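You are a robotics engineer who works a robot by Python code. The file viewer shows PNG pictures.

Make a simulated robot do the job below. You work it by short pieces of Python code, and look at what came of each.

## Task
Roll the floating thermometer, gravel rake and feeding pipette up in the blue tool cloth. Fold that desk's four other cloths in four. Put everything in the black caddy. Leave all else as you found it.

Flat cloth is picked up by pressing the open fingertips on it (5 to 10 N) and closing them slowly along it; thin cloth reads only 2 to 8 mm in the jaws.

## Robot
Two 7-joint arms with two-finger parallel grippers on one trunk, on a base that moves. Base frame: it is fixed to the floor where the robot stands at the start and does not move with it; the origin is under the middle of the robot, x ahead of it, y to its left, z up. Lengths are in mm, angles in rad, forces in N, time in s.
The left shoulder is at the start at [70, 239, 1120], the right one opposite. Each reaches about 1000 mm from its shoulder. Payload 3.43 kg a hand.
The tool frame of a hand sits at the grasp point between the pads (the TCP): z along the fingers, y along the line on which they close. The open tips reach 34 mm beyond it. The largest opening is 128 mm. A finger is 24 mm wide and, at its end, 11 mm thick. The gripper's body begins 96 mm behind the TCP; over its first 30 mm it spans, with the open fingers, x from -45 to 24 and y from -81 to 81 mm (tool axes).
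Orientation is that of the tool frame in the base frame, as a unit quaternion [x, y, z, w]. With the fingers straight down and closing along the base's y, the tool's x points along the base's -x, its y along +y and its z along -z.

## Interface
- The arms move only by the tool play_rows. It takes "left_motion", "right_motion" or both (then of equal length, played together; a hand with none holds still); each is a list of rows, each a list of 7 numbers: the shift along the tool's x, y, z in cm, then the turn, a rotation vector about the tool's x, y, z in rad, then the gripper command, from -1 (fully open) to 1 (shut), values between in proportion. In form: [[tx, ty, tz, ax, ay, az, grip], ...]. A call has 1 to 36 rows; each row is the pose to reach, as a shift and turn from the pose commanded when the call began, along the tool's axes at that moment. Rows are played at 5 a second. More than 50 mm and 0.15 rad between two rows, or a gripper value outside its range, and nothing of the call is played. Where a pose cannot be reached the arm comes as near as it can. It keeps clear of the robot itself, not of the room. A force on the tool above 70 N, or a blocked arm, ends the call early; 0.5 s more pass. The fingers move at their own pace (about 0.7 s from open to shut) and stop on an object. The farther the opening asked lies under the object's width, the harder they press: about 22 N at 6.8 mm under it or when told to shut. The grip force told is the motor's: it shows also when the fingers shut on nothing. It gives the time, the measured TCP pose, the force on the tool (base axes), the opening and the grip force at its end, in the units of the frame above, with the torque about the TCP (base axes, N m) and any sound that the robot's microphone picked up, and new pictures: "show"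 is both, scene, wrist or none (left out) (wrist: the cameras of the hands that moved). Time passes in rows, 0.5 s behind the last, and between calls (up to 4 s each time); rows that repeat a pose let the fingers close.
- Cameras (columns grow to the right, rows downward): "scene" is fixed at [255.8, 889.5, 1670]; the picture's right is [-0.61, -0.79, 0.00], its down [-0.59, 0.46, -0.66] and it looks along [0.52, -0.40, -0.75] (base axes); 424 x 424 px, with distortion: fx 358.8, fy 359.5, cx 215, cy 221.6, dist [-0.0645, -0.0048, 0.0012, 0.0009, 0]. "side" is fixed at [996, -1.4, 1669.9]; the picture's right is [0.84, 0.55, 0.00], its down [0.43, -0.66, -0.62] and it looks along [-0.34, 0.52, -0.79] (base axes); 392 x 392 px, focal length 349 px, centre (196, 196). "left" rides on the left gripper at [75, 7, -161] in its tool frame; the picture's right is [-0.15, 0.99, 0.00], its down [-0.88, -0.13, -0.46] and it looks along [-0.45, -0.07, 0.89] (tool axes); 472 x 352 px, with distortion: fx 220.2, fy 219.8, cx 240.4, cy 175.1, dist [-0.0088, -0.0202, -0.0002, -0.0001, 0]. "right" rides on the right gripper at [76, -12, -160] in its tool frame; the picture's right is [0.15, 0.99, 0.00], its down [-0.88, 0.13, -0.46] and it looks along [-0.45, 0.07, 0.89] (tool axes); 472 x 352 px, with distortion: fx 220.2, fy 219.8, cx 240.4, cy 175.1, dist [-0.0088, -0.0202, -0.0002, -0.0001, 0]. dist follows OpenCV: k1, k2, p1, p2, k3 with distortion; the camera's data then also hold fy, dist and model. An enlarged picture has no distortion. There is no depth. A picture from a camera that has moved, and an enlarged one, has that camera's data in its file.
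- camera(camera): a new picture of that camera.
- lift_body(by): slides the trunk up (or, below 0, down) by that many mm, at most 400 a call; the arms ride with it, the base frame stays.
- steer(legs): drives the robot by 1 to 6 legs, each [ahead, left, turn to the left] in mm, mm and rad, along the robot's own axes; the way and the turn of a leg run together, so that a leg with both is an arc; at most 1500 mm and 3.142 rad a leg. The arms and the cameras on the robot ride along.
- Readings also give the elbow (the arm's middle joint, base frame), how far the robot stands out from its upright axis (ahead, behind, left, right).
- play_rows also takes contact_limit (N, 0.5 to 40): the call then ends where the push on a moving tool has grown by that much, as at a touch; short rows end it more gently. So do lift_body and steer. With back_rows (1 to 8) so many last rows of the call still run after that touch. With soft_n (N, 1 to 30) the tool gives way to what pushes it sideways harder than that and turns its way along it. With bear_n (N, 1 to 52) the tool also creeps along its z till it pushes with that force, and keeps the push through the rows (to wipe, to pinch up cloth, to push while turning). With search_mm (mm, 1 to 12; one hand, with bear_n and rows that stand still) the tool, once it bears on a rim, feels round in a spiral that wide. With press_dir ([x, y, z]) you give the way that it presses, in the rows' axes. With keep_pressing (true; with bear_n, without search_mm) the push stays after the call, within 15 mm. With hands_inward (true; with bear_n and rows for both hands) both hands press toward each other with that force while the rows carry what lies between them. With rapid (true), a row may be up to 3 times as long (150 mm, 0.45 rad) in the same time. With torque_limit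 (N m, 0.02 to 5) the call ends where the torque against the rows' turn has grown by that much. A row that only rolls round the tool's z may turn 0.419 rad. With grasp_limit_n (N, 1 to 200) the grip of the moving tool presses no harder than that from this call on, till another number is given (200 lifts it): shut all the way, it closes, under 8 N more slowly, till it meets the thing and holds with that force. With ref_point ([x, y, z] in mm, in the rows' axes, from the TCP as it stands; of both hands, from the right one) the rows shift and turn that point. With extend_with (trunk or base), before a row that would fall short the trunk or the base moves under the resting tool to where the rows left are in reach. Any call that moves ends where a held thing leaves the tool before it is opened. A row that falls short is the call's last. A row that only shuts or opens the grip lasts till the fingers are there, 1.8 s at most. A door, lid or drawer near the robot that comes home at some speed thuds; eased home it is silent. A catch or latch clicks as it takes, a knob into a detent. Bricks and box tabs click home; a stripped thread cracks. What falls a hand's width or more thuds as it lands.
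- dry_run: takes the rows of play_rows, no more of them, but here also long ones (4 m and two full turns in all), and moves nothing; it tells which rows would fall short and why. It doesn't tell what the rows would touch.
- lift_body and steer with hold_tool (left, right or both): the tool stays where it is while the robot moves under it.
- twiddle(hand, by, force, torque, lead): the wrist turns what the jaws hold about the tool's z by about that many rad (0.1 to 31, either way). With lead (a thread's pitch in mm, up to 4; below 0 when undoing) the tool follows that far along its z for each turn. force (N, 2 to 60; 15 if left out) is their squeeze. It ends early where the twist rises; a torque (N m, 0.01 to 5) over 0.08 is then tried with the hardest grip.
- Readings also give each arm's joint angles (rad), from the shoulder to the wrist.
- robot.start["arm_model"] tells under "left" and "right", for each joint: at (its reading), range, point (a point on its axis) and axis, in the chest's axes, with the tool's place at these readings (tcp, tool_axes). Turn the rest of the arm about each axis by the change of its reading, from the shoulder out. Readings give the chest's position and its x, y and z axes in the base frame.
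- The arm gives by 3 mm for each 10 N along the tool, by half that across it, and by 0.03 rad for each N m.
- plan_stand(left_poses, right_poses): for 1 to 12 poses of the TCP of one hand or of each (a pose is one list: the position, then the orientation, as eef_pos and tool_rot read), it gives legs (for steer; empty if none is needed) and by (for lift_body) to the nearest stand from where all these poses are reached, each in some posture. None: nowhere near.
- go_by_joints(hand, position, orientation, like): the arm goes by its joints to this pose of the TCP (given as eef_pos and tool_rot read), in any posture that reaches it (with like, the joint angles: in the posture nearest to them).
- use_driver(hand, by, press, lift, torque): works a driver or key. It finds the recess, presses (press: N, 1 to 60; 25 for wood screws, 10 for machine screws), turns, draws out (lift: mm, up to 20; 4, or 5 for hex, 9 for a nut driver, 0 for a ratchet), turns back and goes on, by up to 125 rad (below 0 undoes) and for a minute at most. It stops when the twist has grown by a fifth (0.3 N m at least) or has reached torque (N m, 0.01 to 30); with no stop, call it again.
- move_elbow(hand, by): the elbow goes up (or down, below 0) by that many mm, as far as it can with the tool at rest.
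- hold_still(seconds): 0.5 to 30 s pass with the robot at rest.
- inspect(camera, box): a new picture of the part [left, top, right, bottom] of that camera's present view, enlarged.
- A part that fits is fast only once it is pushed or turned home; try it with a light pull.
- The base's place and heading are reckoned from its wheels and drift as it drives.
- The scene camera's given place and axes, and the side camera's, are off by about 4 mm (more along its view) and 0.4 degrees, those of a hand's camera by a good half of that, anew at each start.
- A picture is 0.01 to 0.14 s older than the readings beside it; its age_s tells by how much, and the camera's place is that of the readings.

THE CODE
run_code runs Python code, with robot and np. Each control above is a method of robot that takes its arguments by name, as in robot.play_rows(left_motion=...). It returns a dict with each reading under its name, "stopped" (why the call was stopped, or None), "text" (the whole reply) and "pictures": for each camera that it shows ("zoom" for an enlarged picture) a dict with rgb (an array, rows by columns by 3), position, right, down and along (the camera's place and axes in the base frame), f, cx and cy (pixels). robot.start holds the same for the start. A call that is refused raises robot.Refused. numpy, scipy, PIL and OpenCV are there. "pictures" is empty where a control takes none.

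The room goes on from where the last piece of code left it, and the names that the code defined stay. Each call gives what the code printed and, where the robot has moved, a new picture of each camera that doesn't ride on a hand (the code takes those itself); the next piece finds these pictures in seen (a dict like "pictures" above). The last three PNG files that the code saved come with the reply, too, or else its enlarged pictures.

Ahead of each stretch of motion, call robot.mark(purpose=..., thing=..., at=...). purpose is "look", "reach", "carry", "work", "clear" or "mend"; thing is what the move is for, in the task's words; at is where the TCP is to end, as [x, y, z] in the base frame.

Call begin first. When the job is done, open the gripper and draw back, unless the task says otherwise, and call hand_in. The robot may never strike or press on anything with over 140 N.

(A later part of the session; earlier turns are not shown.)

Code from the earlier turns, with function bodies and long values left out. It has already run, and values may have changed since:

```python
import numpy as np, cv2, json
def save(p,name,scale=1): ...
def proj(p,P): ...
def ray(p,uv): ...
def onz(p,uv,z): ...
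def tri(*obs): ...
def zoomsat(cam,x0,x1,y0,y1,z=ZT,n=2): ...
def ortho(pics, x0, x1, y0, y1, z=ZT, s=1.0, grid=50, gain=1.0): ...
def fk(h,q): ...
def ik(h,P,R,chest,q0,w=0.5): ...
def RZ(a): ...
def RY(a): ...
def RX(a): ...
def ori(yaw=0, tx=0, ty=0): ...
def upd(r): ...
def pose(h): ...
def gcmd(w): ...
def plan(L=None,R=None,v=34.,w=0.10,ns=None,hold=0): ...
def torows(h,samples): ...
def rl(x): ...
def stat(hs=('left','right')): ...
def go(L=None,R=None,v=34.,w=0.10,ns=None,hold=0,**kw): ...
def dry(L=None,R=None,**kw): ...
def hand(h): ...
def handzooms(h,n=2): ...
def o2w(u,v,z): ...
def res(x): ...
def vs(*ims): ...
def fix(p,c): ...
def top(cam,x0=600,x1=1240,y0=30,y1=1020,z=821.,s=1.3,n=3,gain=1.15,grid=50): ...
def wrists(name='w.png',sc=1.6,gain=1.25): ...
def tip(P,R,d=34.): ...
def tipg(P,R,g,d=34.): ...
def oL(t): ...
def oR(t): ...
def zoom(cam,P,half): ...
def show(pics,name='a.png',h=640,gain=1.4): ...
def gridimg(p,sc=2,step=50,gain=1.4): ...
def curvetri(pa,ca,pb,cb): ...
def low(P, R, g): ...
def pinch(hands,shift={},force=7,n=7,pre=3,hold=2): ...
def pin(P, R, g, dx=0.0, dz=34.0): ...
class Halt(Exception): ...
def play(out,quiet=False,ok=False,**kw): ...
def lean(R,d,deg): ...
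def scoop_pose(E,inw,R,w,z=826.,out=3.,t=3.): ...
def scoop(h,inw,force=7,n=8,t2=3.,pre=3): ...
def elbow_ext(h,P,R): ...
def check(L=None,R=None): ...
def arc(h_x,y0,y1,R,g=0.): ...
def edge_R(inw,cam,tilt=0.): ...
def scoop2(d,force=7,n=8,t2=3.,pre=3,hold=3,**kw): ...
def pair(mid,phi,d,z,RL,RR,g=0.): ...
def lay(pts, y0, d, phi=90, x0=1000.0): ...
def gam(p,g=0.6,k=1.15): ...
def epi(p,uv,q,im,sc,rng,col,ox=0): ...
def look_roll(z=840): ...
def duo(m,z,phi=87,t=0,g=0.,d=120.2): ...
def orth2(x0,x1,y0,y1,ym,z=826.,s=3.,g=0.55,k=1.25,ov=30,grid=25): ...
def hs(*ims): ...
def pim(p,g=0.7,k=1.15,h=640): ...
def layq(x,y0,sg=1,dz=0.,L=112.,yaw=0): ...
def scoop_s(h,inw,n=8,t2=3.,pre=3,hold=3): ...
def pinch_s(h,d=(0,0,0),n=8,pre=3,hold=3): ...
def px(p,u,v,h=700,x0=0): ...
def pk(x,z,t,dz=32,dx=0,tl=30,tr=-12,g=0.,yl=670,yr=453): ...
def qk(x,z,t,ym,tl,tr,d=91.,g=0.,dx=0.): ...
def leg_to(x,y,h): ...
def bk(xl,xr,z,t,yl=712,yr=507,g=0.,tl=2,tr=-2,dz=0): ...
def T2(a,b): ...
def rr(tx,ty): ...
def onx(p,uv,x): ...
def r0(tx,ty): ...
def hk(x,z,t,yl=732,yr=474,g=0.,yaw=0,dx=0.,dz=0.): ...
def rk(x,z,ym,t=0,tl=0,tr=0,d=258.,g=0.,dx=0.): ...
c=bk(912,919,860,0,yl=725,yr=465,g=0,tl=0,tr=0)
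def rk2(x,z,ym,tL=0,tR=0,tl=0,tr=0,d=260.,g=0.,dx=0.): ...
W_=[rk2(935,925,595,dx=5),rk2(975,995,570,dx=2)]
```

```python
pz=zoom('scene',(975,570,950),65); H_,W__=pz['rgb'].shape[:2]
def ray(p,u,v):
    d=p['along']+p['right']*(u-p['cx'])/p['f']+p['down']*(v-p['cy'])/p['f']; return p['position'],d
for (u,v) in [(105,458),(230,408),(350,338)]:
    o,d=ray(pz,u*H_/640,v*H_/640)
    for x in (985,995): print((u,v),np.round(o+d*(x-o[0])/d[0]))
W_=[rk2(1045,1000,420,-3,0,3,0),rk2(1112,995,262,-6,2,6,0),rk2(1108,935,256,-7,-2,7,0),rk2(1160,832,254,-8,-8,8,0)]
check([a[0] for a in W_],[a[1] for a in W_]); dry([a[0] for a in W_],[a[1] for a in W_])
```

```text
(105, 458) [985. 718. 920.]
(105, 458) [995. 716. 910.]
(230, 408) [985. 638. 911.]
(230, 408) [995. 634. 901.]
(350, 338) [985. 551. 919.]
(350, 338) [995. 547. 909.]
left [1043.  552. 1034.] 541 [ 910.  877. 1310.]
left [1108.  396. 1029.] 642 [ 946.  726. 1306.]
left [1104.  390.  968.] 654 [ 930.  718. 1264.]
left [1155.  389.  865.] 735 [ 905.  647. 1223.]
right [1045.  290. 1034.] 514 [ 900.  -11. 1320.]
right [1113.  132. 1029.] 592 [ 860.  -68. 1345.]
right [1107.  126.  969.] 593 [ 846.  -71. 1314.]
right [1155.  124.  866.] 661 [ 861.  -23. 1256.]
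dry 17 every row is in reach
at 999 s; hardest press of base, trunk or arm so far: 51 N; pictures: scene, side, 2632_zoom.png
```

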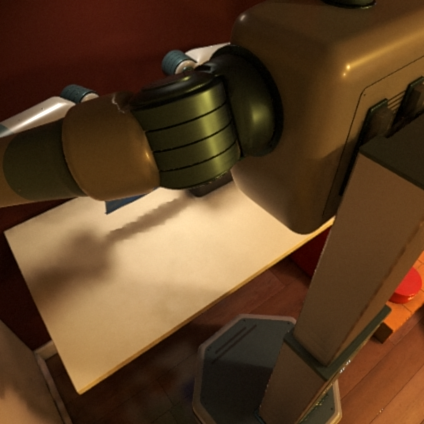

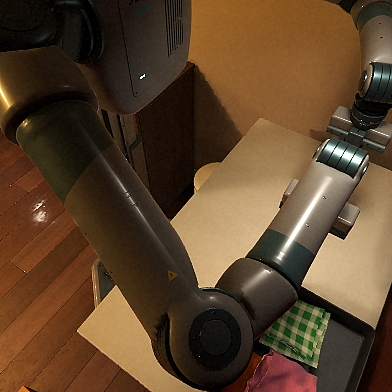

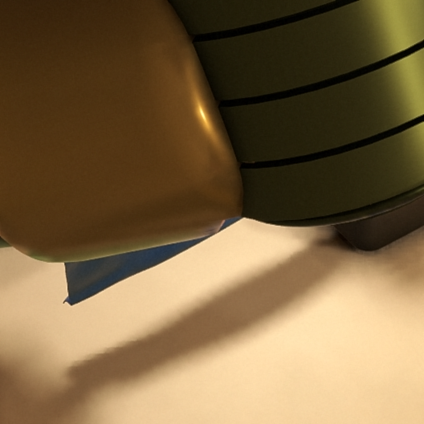

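```python
def ray(p,uv):
    d=p['along']+p['right']*(uv[0]-p['cx'])/p['f']+p['down']*(uv[1]-p['cy'])/p['f']; return d/np.linalg.norm(d)
W_=[rk2(1035,1000,430,-2,2,2,2),rk2(1085,995,275,-5,5,5,4),rk2(1088,945,254,-6,4,6,4)]
check(None,[a[1] for a in W_])
go([a[0] for a in W_],[a[1] for a in W_],ns=[7,8,4],hold=1)
wrists('w.png')
show([zoom('side',(1100,300,900),90)],'c.png')
```

```text
right [1036.  301. 1034.] 516 [ 909.    3. 1316.]
right [1088.  147. 1029.] 576 [ 866.  -60. 1340.]
right [1090.  126.  979.] 594 [ 857.  -61. 1316.]
left pos [1084.9  387.5  979.6] z [ 0.1  -0.1  -0.99] F [0.2, 0.4, -0.5] gap 7.4 gF 11.2 elb [924.0, 723.0, 1255.0] q [ 1.13  0.06 -1.53  1.37  1.07 -1.36 -0.29]
right pos [1089.4  126.1  979.5] z [-0.07 -0.07 -1.  ] F [-0.7, 0.1, -0.3] gap 6.8 gF 7.6 elb [845.0, -62.0, 1299.0] q [ 1.08  0.87 -1.41  1.58  1.24 -1.45 -0.79]
at 1005 s; hardest press of base, trunk or arm so far: 51 N; pictures: scene, side, w.png, c.png
```

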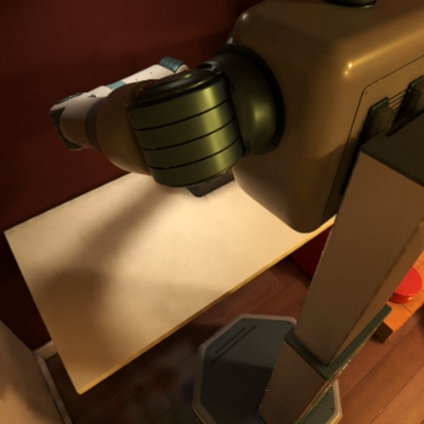

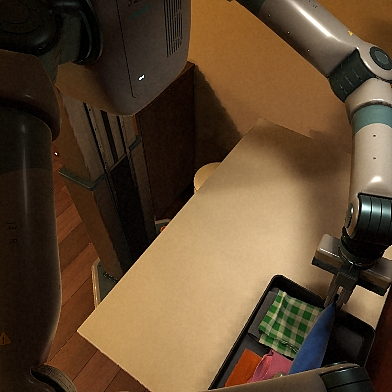

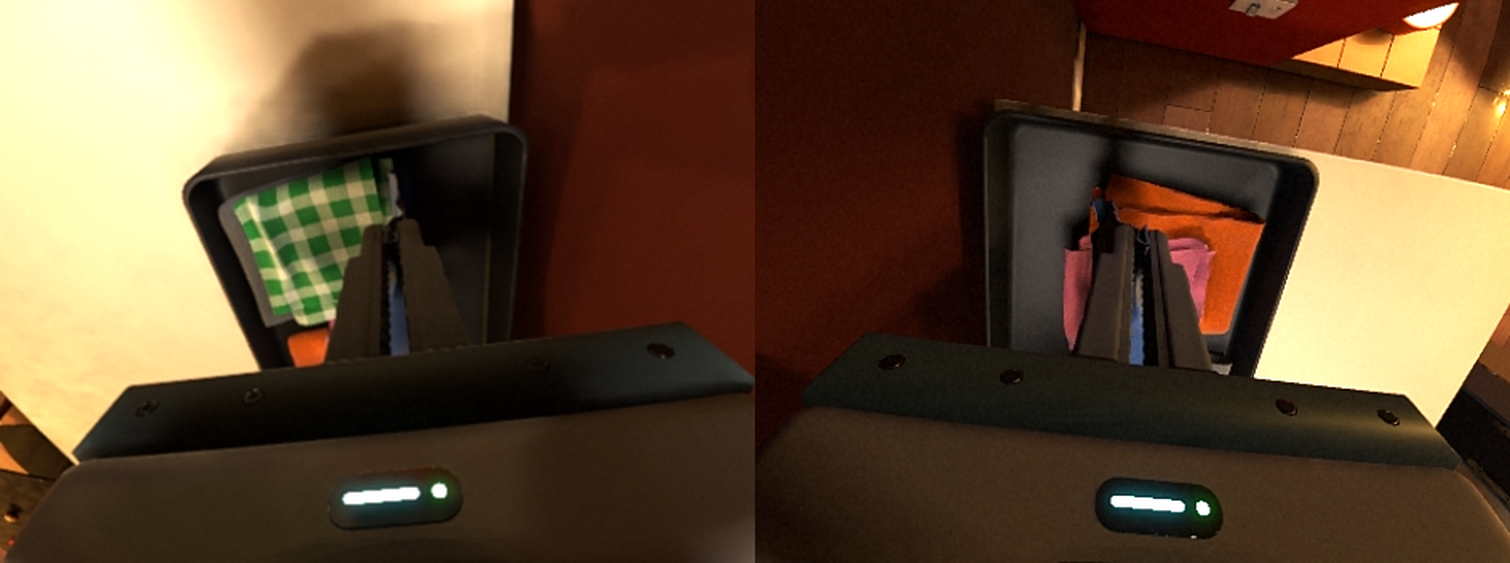

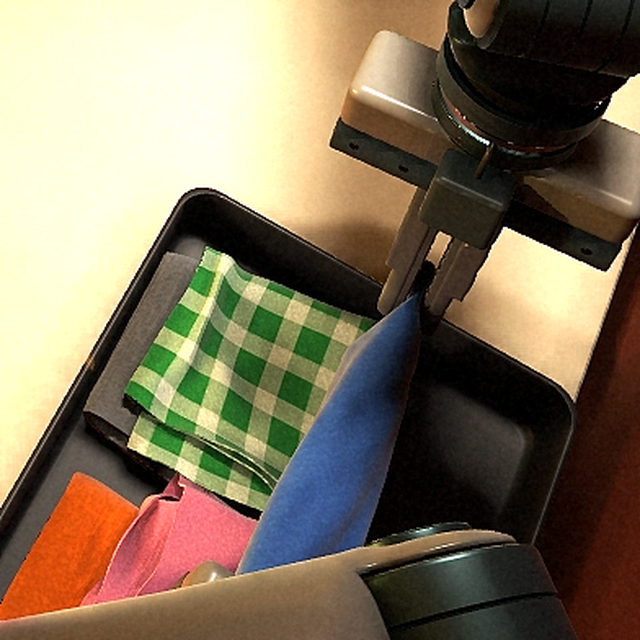

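```python
W_=[rk2(1092,925,253,-6,2,6,3),rk2(1114,903,252,-7,-1,7,2),rk2(1146,876,251,-8,-6,8,1),rk2(1162,850,250,-8,-8,8,0)]
robot.mark(purpose="carry",thing="rolled blue tool cloth into the black caddy",at=[1157,385,865])
go([a[0] for a in W_],[a[1] for a in W_],ns=[3,3,4,3],hold=1)
wrists('w.png')
show([zoom('side',(1120,300,860),80)],'c.png')
```

```text
left pos [1157.3  384.6  883.4] z [ 0.14 -0.14 -0.98] F [0.0, 0.3, -0.2] gap 7.4 gF 11.1 elb [904.0, 658.0, 1222.0] q [ 1.04 -0.09 -1.51  0.84  1.07 -1.1  -0.63]
right pos [1156.8  119.5  884.3] z [ 0.14  0.   -0.99] F [-1.1, -0.1, -0.8] gap 6.5 gF 8.0 elb [847.0, -33.0, 1253.0] q [ 0.96  0.78 -1.41  1.31  1.12 -1.09 -0.92]
at 1010 s; hardest press of base, trunk or arm so far: 51 N; pictures: scene, side, w.png, c.png
```

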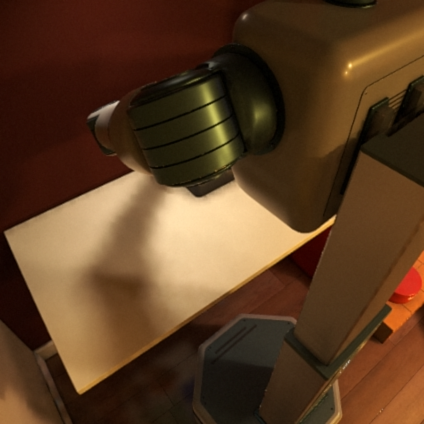

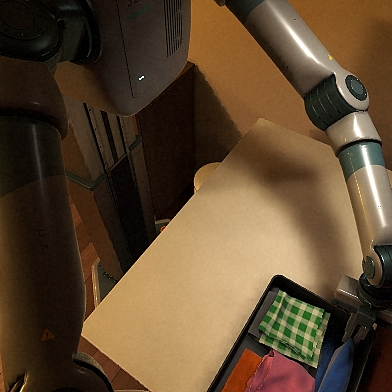

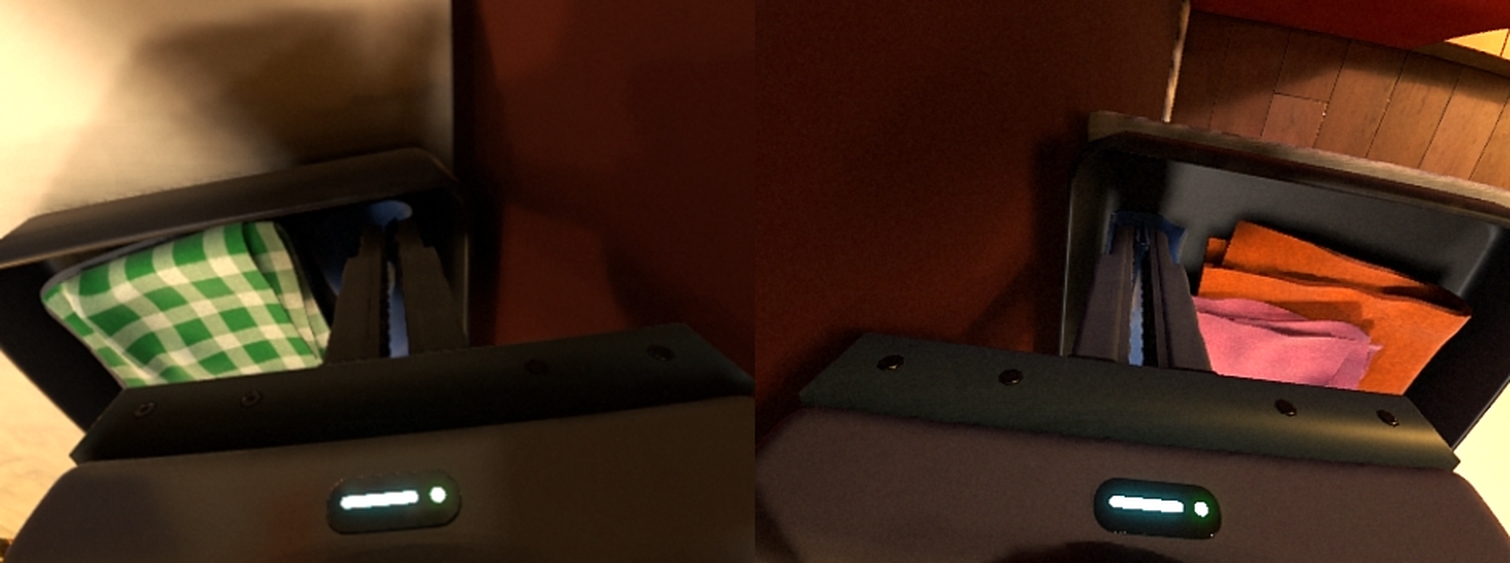

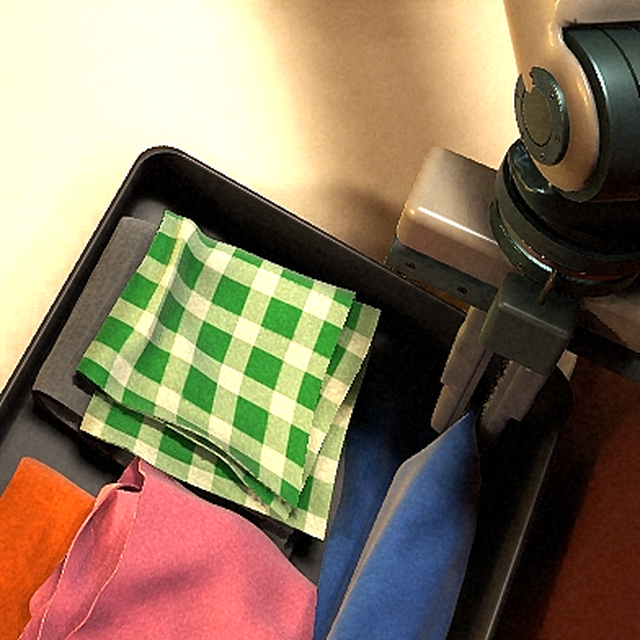

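```python
W_=[rk2(1163,832,250,-8,-8,8,0)]
go([a[0] for a in W_],[a[1] for a in W_],ns=[5],hold=1,contact_limit=6)
wrists('w.png')
show([zoom('side',(1120,300,860),80)],'c.png')
```

```text
left pos [1158.5  384.6  865.8] z [ 0.14 -0.14 -0.98] F [0.2, -0.9, 0.7] gap 7.4 gF 11.0 elb [898.0, 646.0, 1216.0] q [ 1.02 -0.12 -1.51  0.77  1.06 -1.07 -0.66]
right pos [1158.4  119.6  865.9] z [ 0.14  0.   -0.99] F [0.8, 0.1, 0.8] gap 6.8 gF 7.8 elb [849.0, -24.0, 1244.0] q [ 0.94  0.75 -1.41  1.25  1.12 -1.05 -0.94]
at 1013 s; hardest press of base, trunk or arm so far: 51 N; pictures: scene, side, w.png, c.png
```

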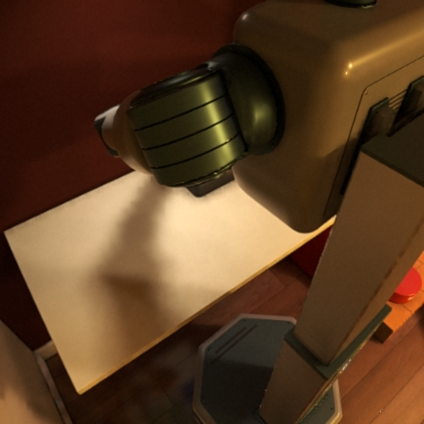

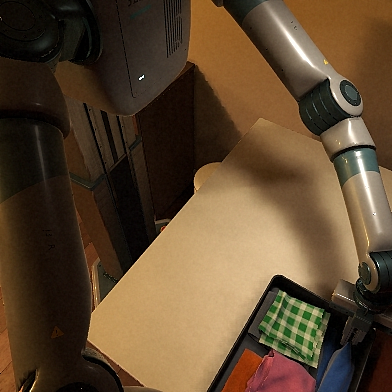

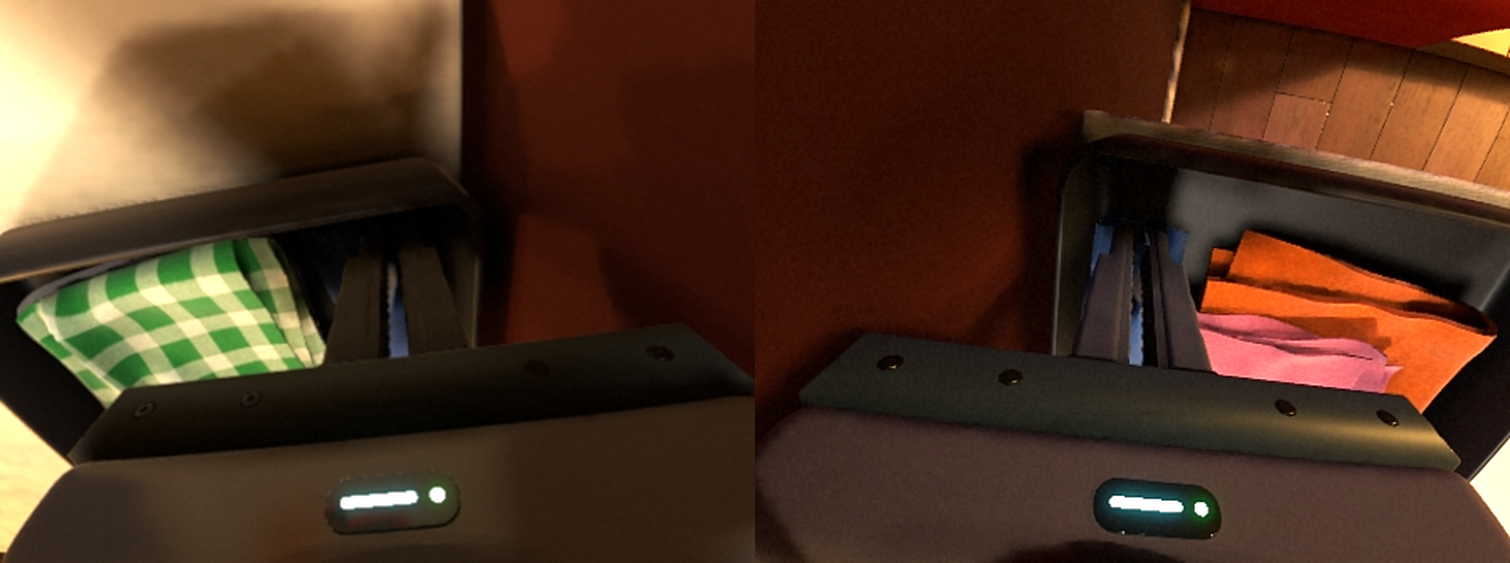

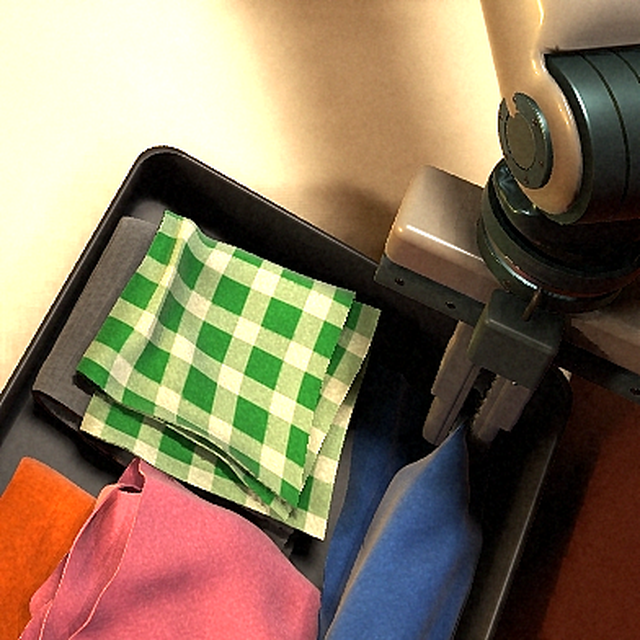

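```python
robot.mark(purpose="clear",thing="rolled blue tool cloth",at=[1150,392,935])
a=rk2(1160,833,250,-8,-8,8,0,g=28); b=rk2(1159,842,247,-8,-8,8,0,g=29,d=280); c=rk2(1152,895,248,-8,-6,8,1,g=29,d=280)
go([a[0],b[0],c[0]],[a[1],b[1],c[1]],ns=[4,3,5],hold=1)
wrists('w.png')
show([zoom('side',(1120,300,860),80)],'c.png')
```

```text
left pos [1147.   392.7  927.8] z [ 0.14 -0.14 -0.98] F [0.5, 0.1, -0.8] gap 28.2 gF 0.1 elb [917.0, 696.0, 1240.0] q [ 1.09  0.   -1.53  1.06  1.07 -1.18 -0.51]
right pos [1149.2  109.7  928.5] z [ 0.1  -0.02 -0.99] F [0.7, -0.1, -0.4] gap 28.8 gF 0.1 elb [845.0, -49.0, 1275.0] q [ 1.01  0.83 -1.39  1.4   1.15 -1.21 -0.91]
at 1016 s; hardest press of base, trunk or arm so far: 51 N; pictures: scene, side, w.png, c.png
```

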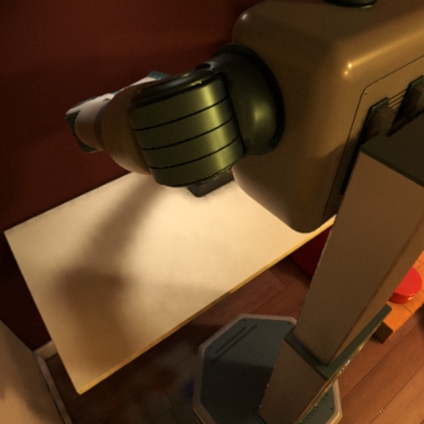

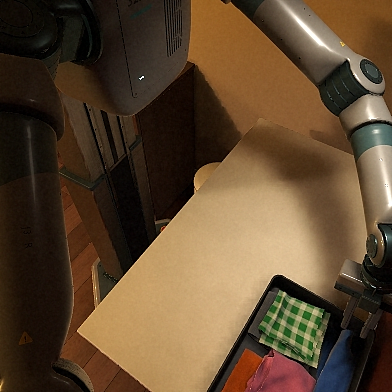

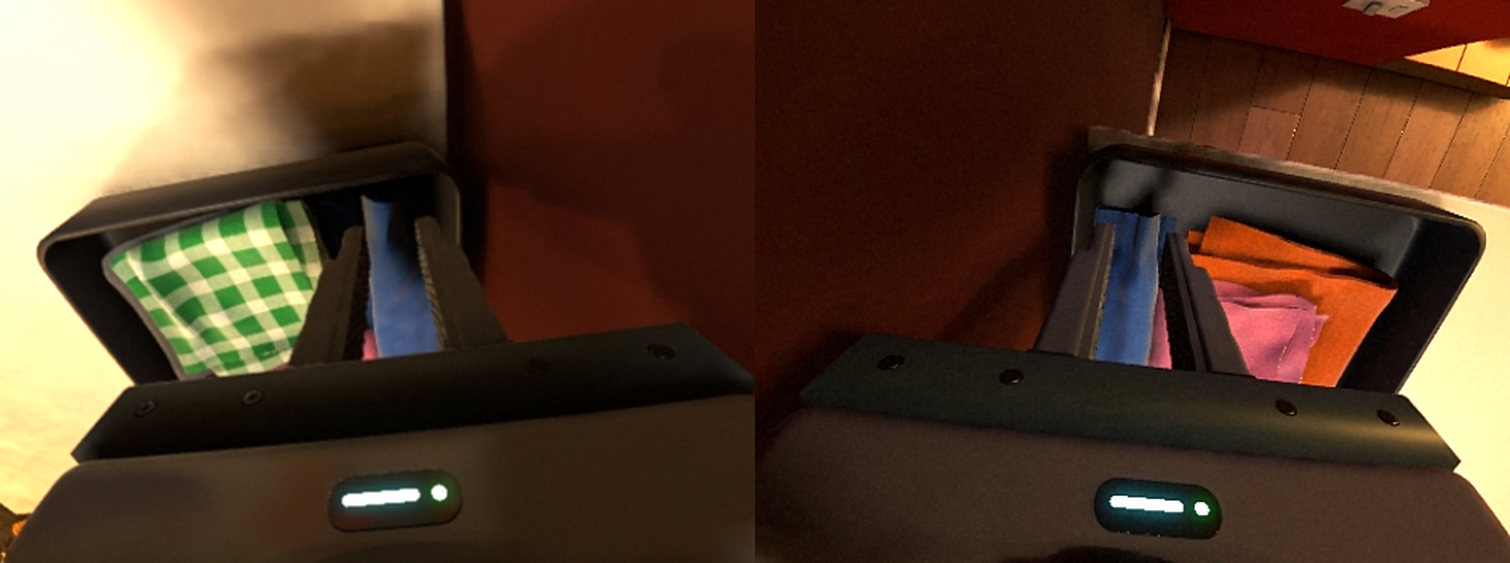

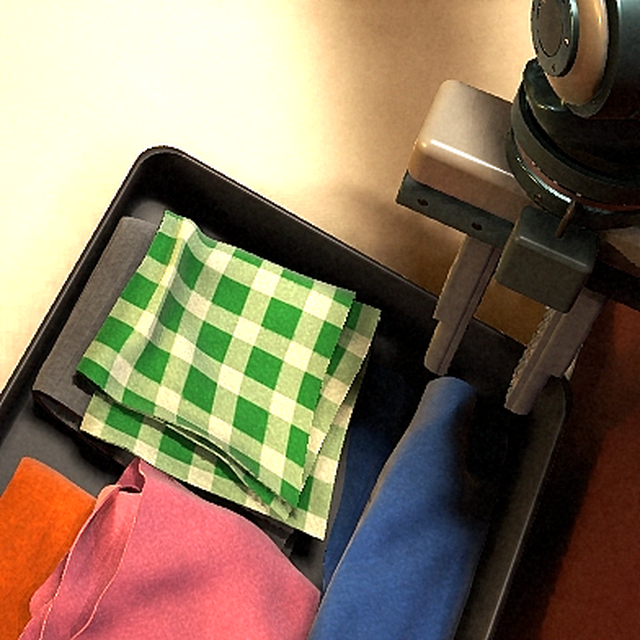

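```python
L_=[tipg((1120,450,955),ori(-90,-6,6),60),tipg((985,700,1010),ori(-90,0,0),110)]
R_=[tipg((1135,165,955),ori(90,-3,2),60),tipg((1060,395,1010),ori(90,0,0),110)]
check(L_,R_)
robot.mark(purpose="clear",thing="black caddy",at=[985,700,1044])
go(L_,R_,ns=[4,9])
wrists('w.png')
zr=[gam(p,0.6,1.25) for p in handzooms('right')]
for p in zr: p['rgb']=p['rgb'].astype(np.uint8)
ortho(zr,930,1220,40,440,845.,2.6,grid=25).save('a.png')
show([zoom('side',(1120,300,860),80)],'c.png')
```

```text
left [1116.  454.  989.] 635 [ 933.  770. 1284.]
left [ 985.  700. 1044.] 474 [ 833.  997. 1333.]
right [1133.  166.  989.] 598 [ 878.  -42. 1316.]
right [1060.  395. 1044.] 547 [ 949.   78. 1315.]
left pos [ 985.   700.  1044.5] z [-0. -0. -1.] F [0.6, -0.3, -0.2] gap 110.4 gF 0.1 elb [827.0, 1000.0, 1316.0] q [ 1.19  0.77 -1.51  2.01  1.24 -1.5  -0.38]
right pos [1059.2  395.  1044.3] z [ 0.  0. -1.] F [0.7, 0.3, 0.7] gap 109.7 gF 0.0 elb [932.0, 79.0, 1282.0] q [ 1.16  0.48 -1.4   1.76  1.2  -1.61 -0.28]
at 1020 s; hardest press of base, trunk or arm so far: 51 N; pictures: scene, side, w.png, a.png, c.png
```

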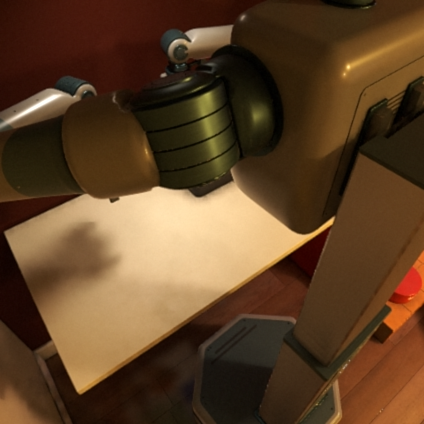

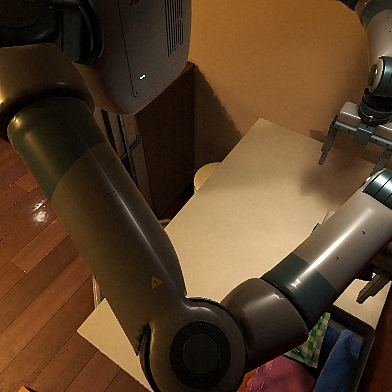

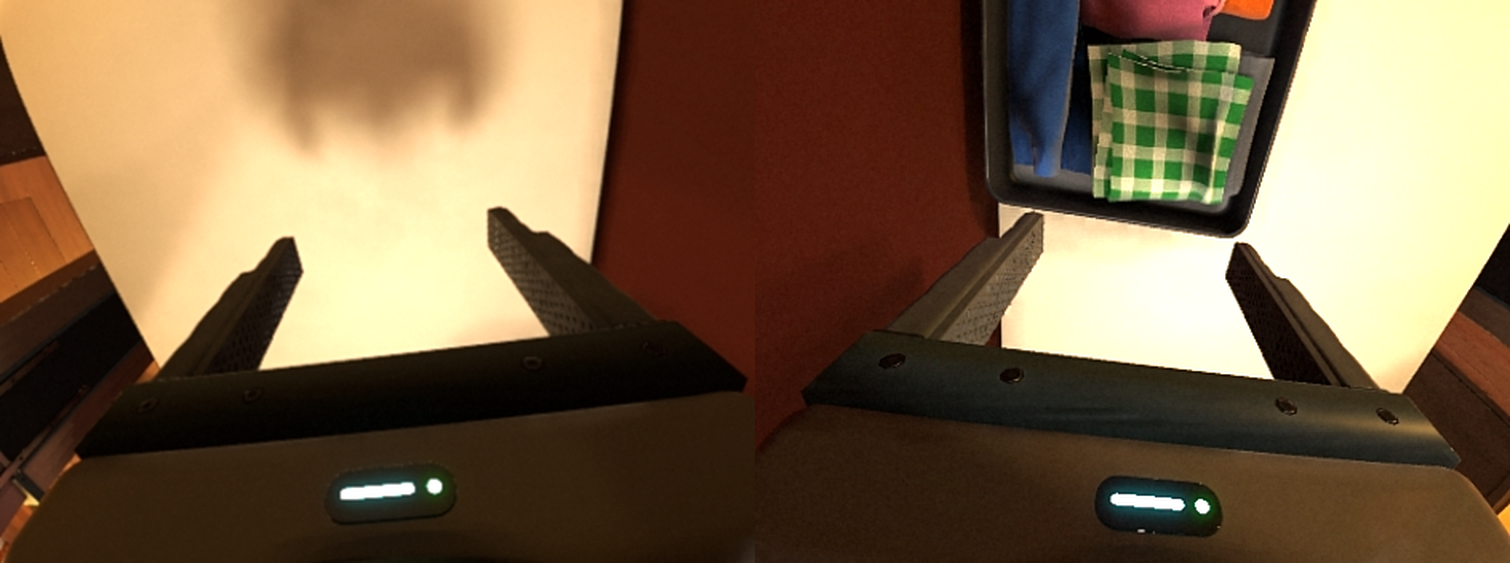

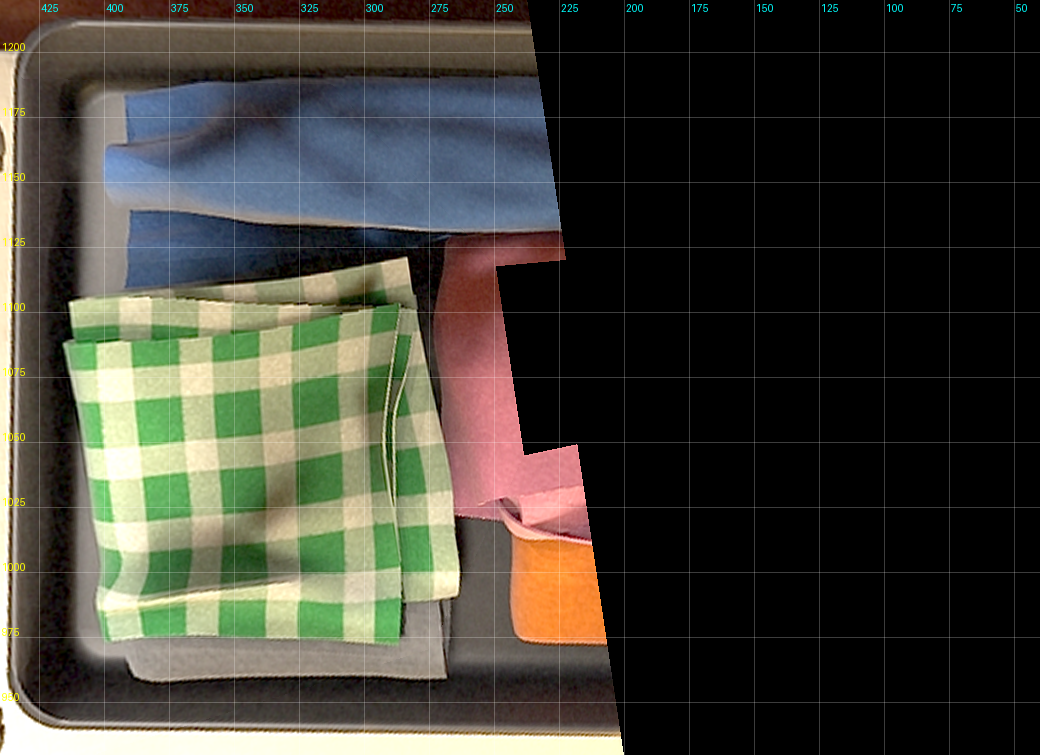

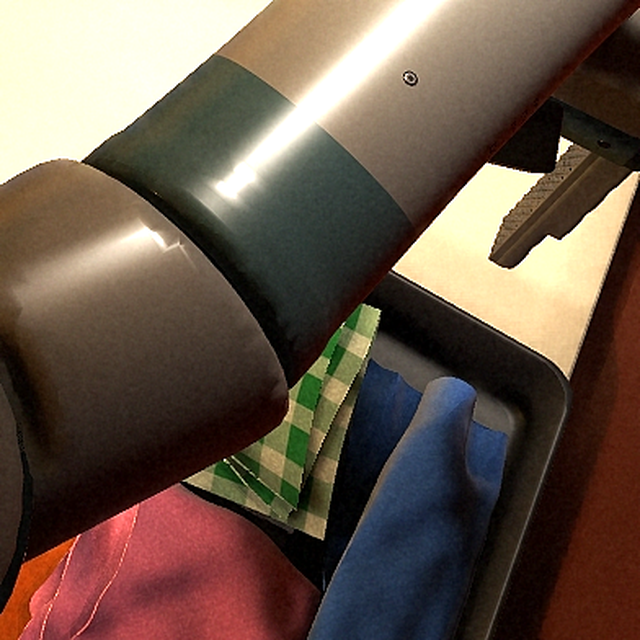

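```python
R_=[tipg((1030,380,1040),ori(90,-4,32),110)]
check(None,R_); dry(None,R_)
robot.mark(purpose="look",thing="black caddy's contents",at=[round(float(v)) for v in R_[0][0]])
go(None,R_,hold=1)
zr=[gam(p,0.6,1.25) for p in handzooms('right')]
for p in zr: p['rgb']=p['rgb'].astype(np.uint8)
ortho(zr,930,1220,40,440,845.,2.8,grid=25).save('a.png')
wrists('w.png')
st=robot.start['pictures']
show([st['scene'],robot.camera(camera='scene')['pictures']['scene'],st['side'],robot.camera(camera='side')['pictures']['side']],'b.png',h=480,gain=1.3)
```

```text
right [1028.  398. 1069.] 562 [ 964.  188. 1286.]
dry 6 every row is in reach
right pos [1028.1  398.1 1068.8] z [ 0.07 -0.53 -0.85] F [1.2, 0.5, -0.9] gap 109.7 gF 0.0 elb [981.0, 195.0, 1356.0] q [ 1.4   0.21 -1.8   1.7   1.3  -1.89 -0.  ]
at 1022 s; hardest press of base, trunk or arm so far: 51 N; pictures: scene, side, a.png, w.png, b.png
```

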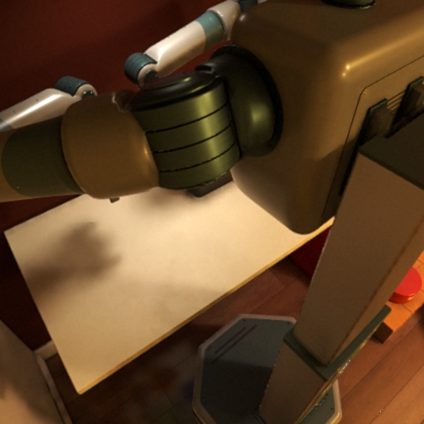

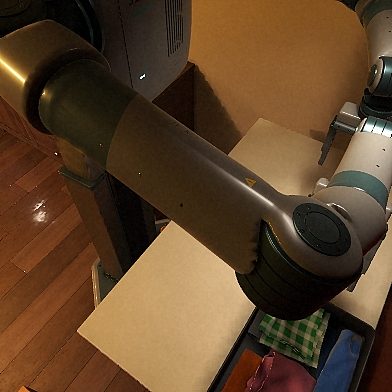

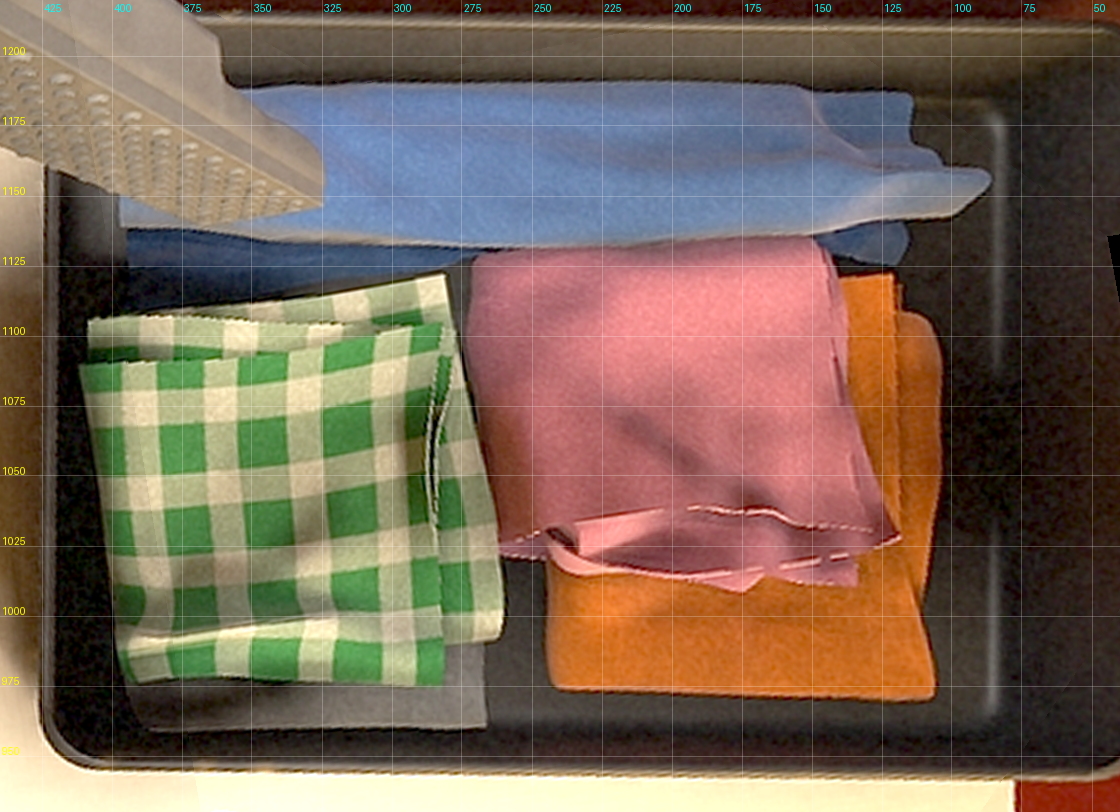

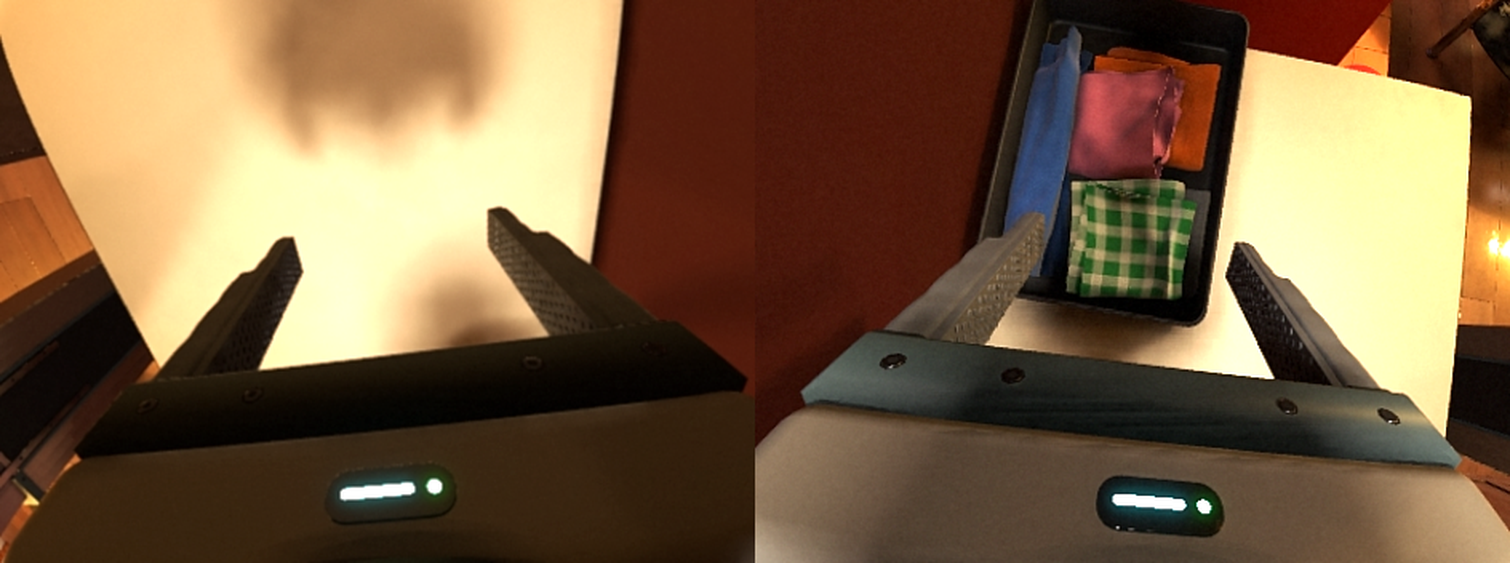

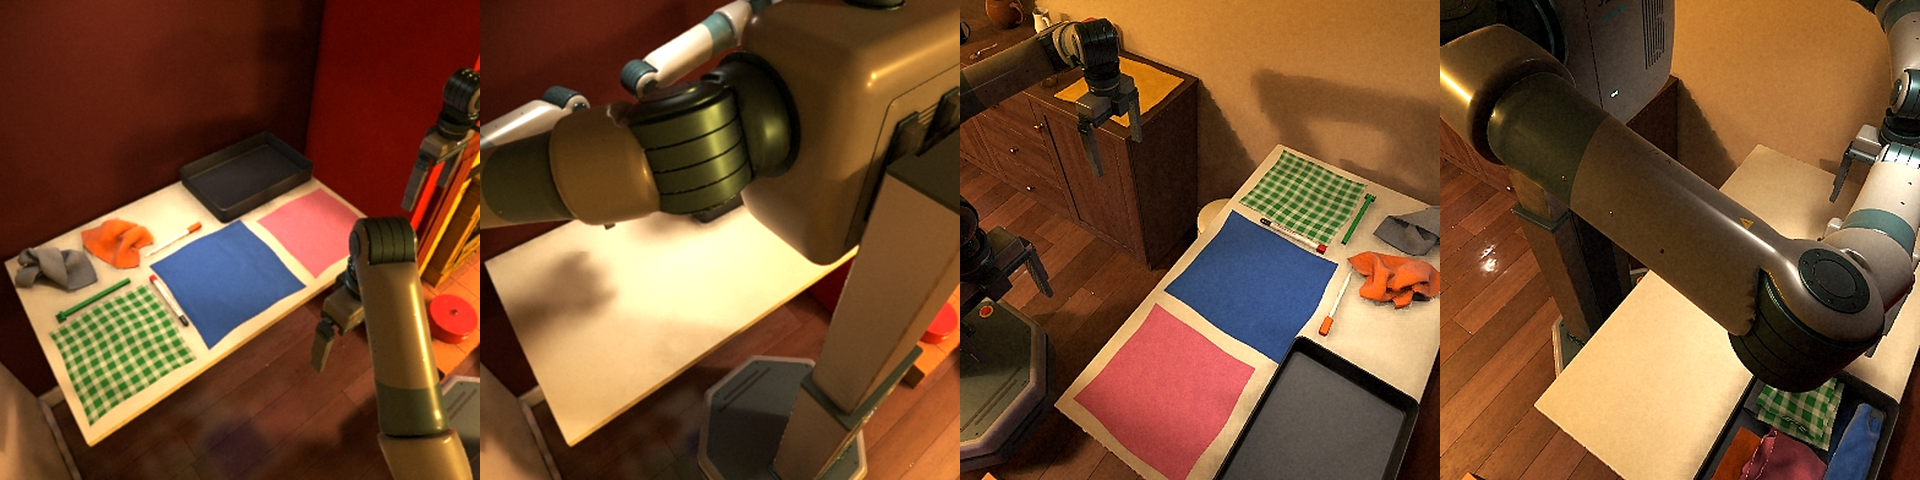

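```python
p1=gam(zoom('right',(1075,200,850),48),0.6,1.2); p2=gam(zoom('right',(1160,230,845),85),0.55,1.3); p3=gam(zoom('side',(1070,250,850),45),0.7,1.15)
show([p1,p2,p3],'a.png',h=560,gain=1.0)
```

```text
at 1022 s; hardest press of base, trunk or arm so far: 51 N; pictures: none, as the robot has not moved
```

```python
import os
show([p1,p2,p3],'final_zoom.png',h=560,gain=1.0); print(os.path.abspath('final_zoom.png'),os.path.getsize('final_zoom.png'),[p['rgb'].shape for p in (p1,p2,p3)])
```

```text
/workdir/runs/start0/final_zoom.png 1625279 [(351, 472, 3), (351, 472, 3), (392, 392, 3)]
at 1022 s; hardest press of base, trunk or arm so far: 51 N; pictures: none, as the robot has not moved
```

View /workdir/runs/start0/final_zoom.png

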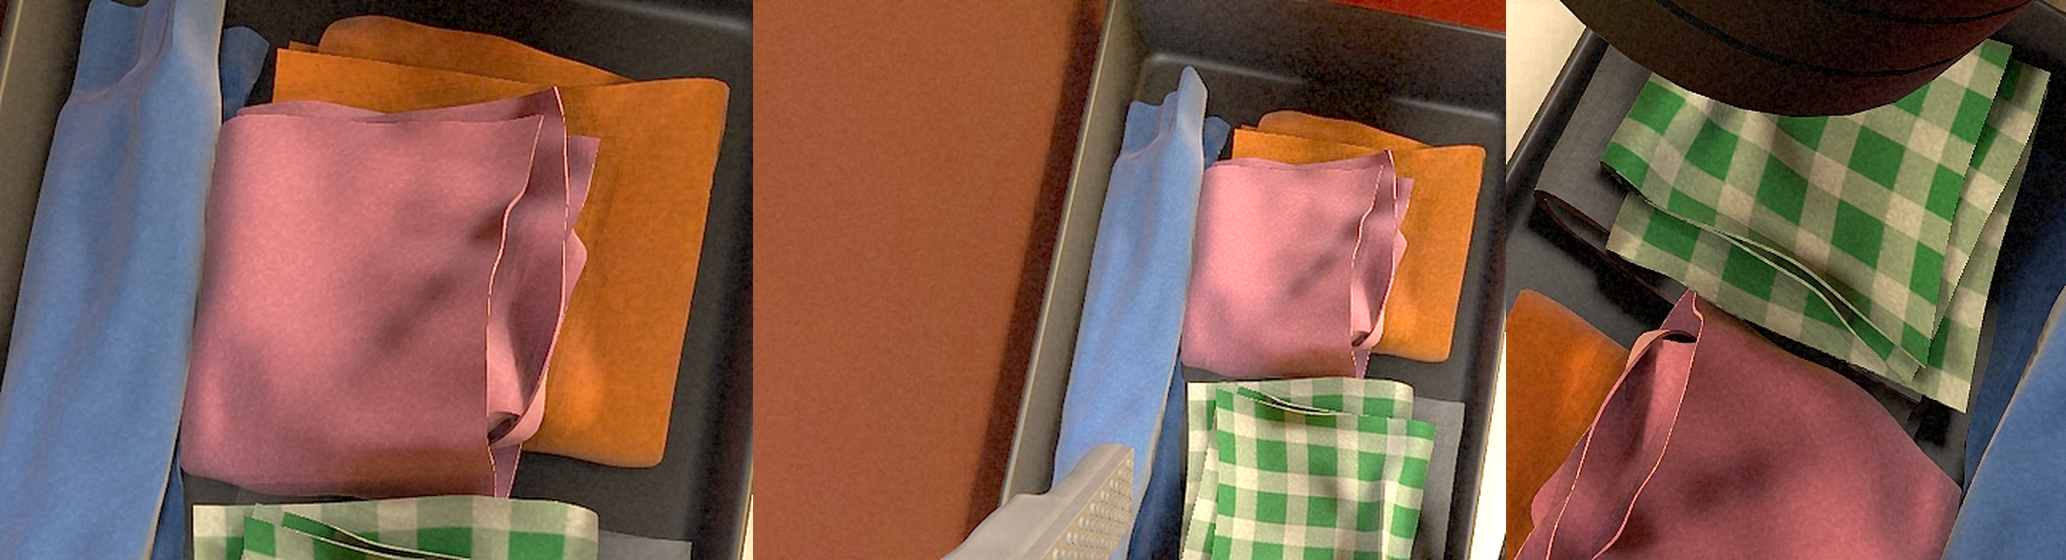

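Request:
hand_in()

```text
Handed in.
```

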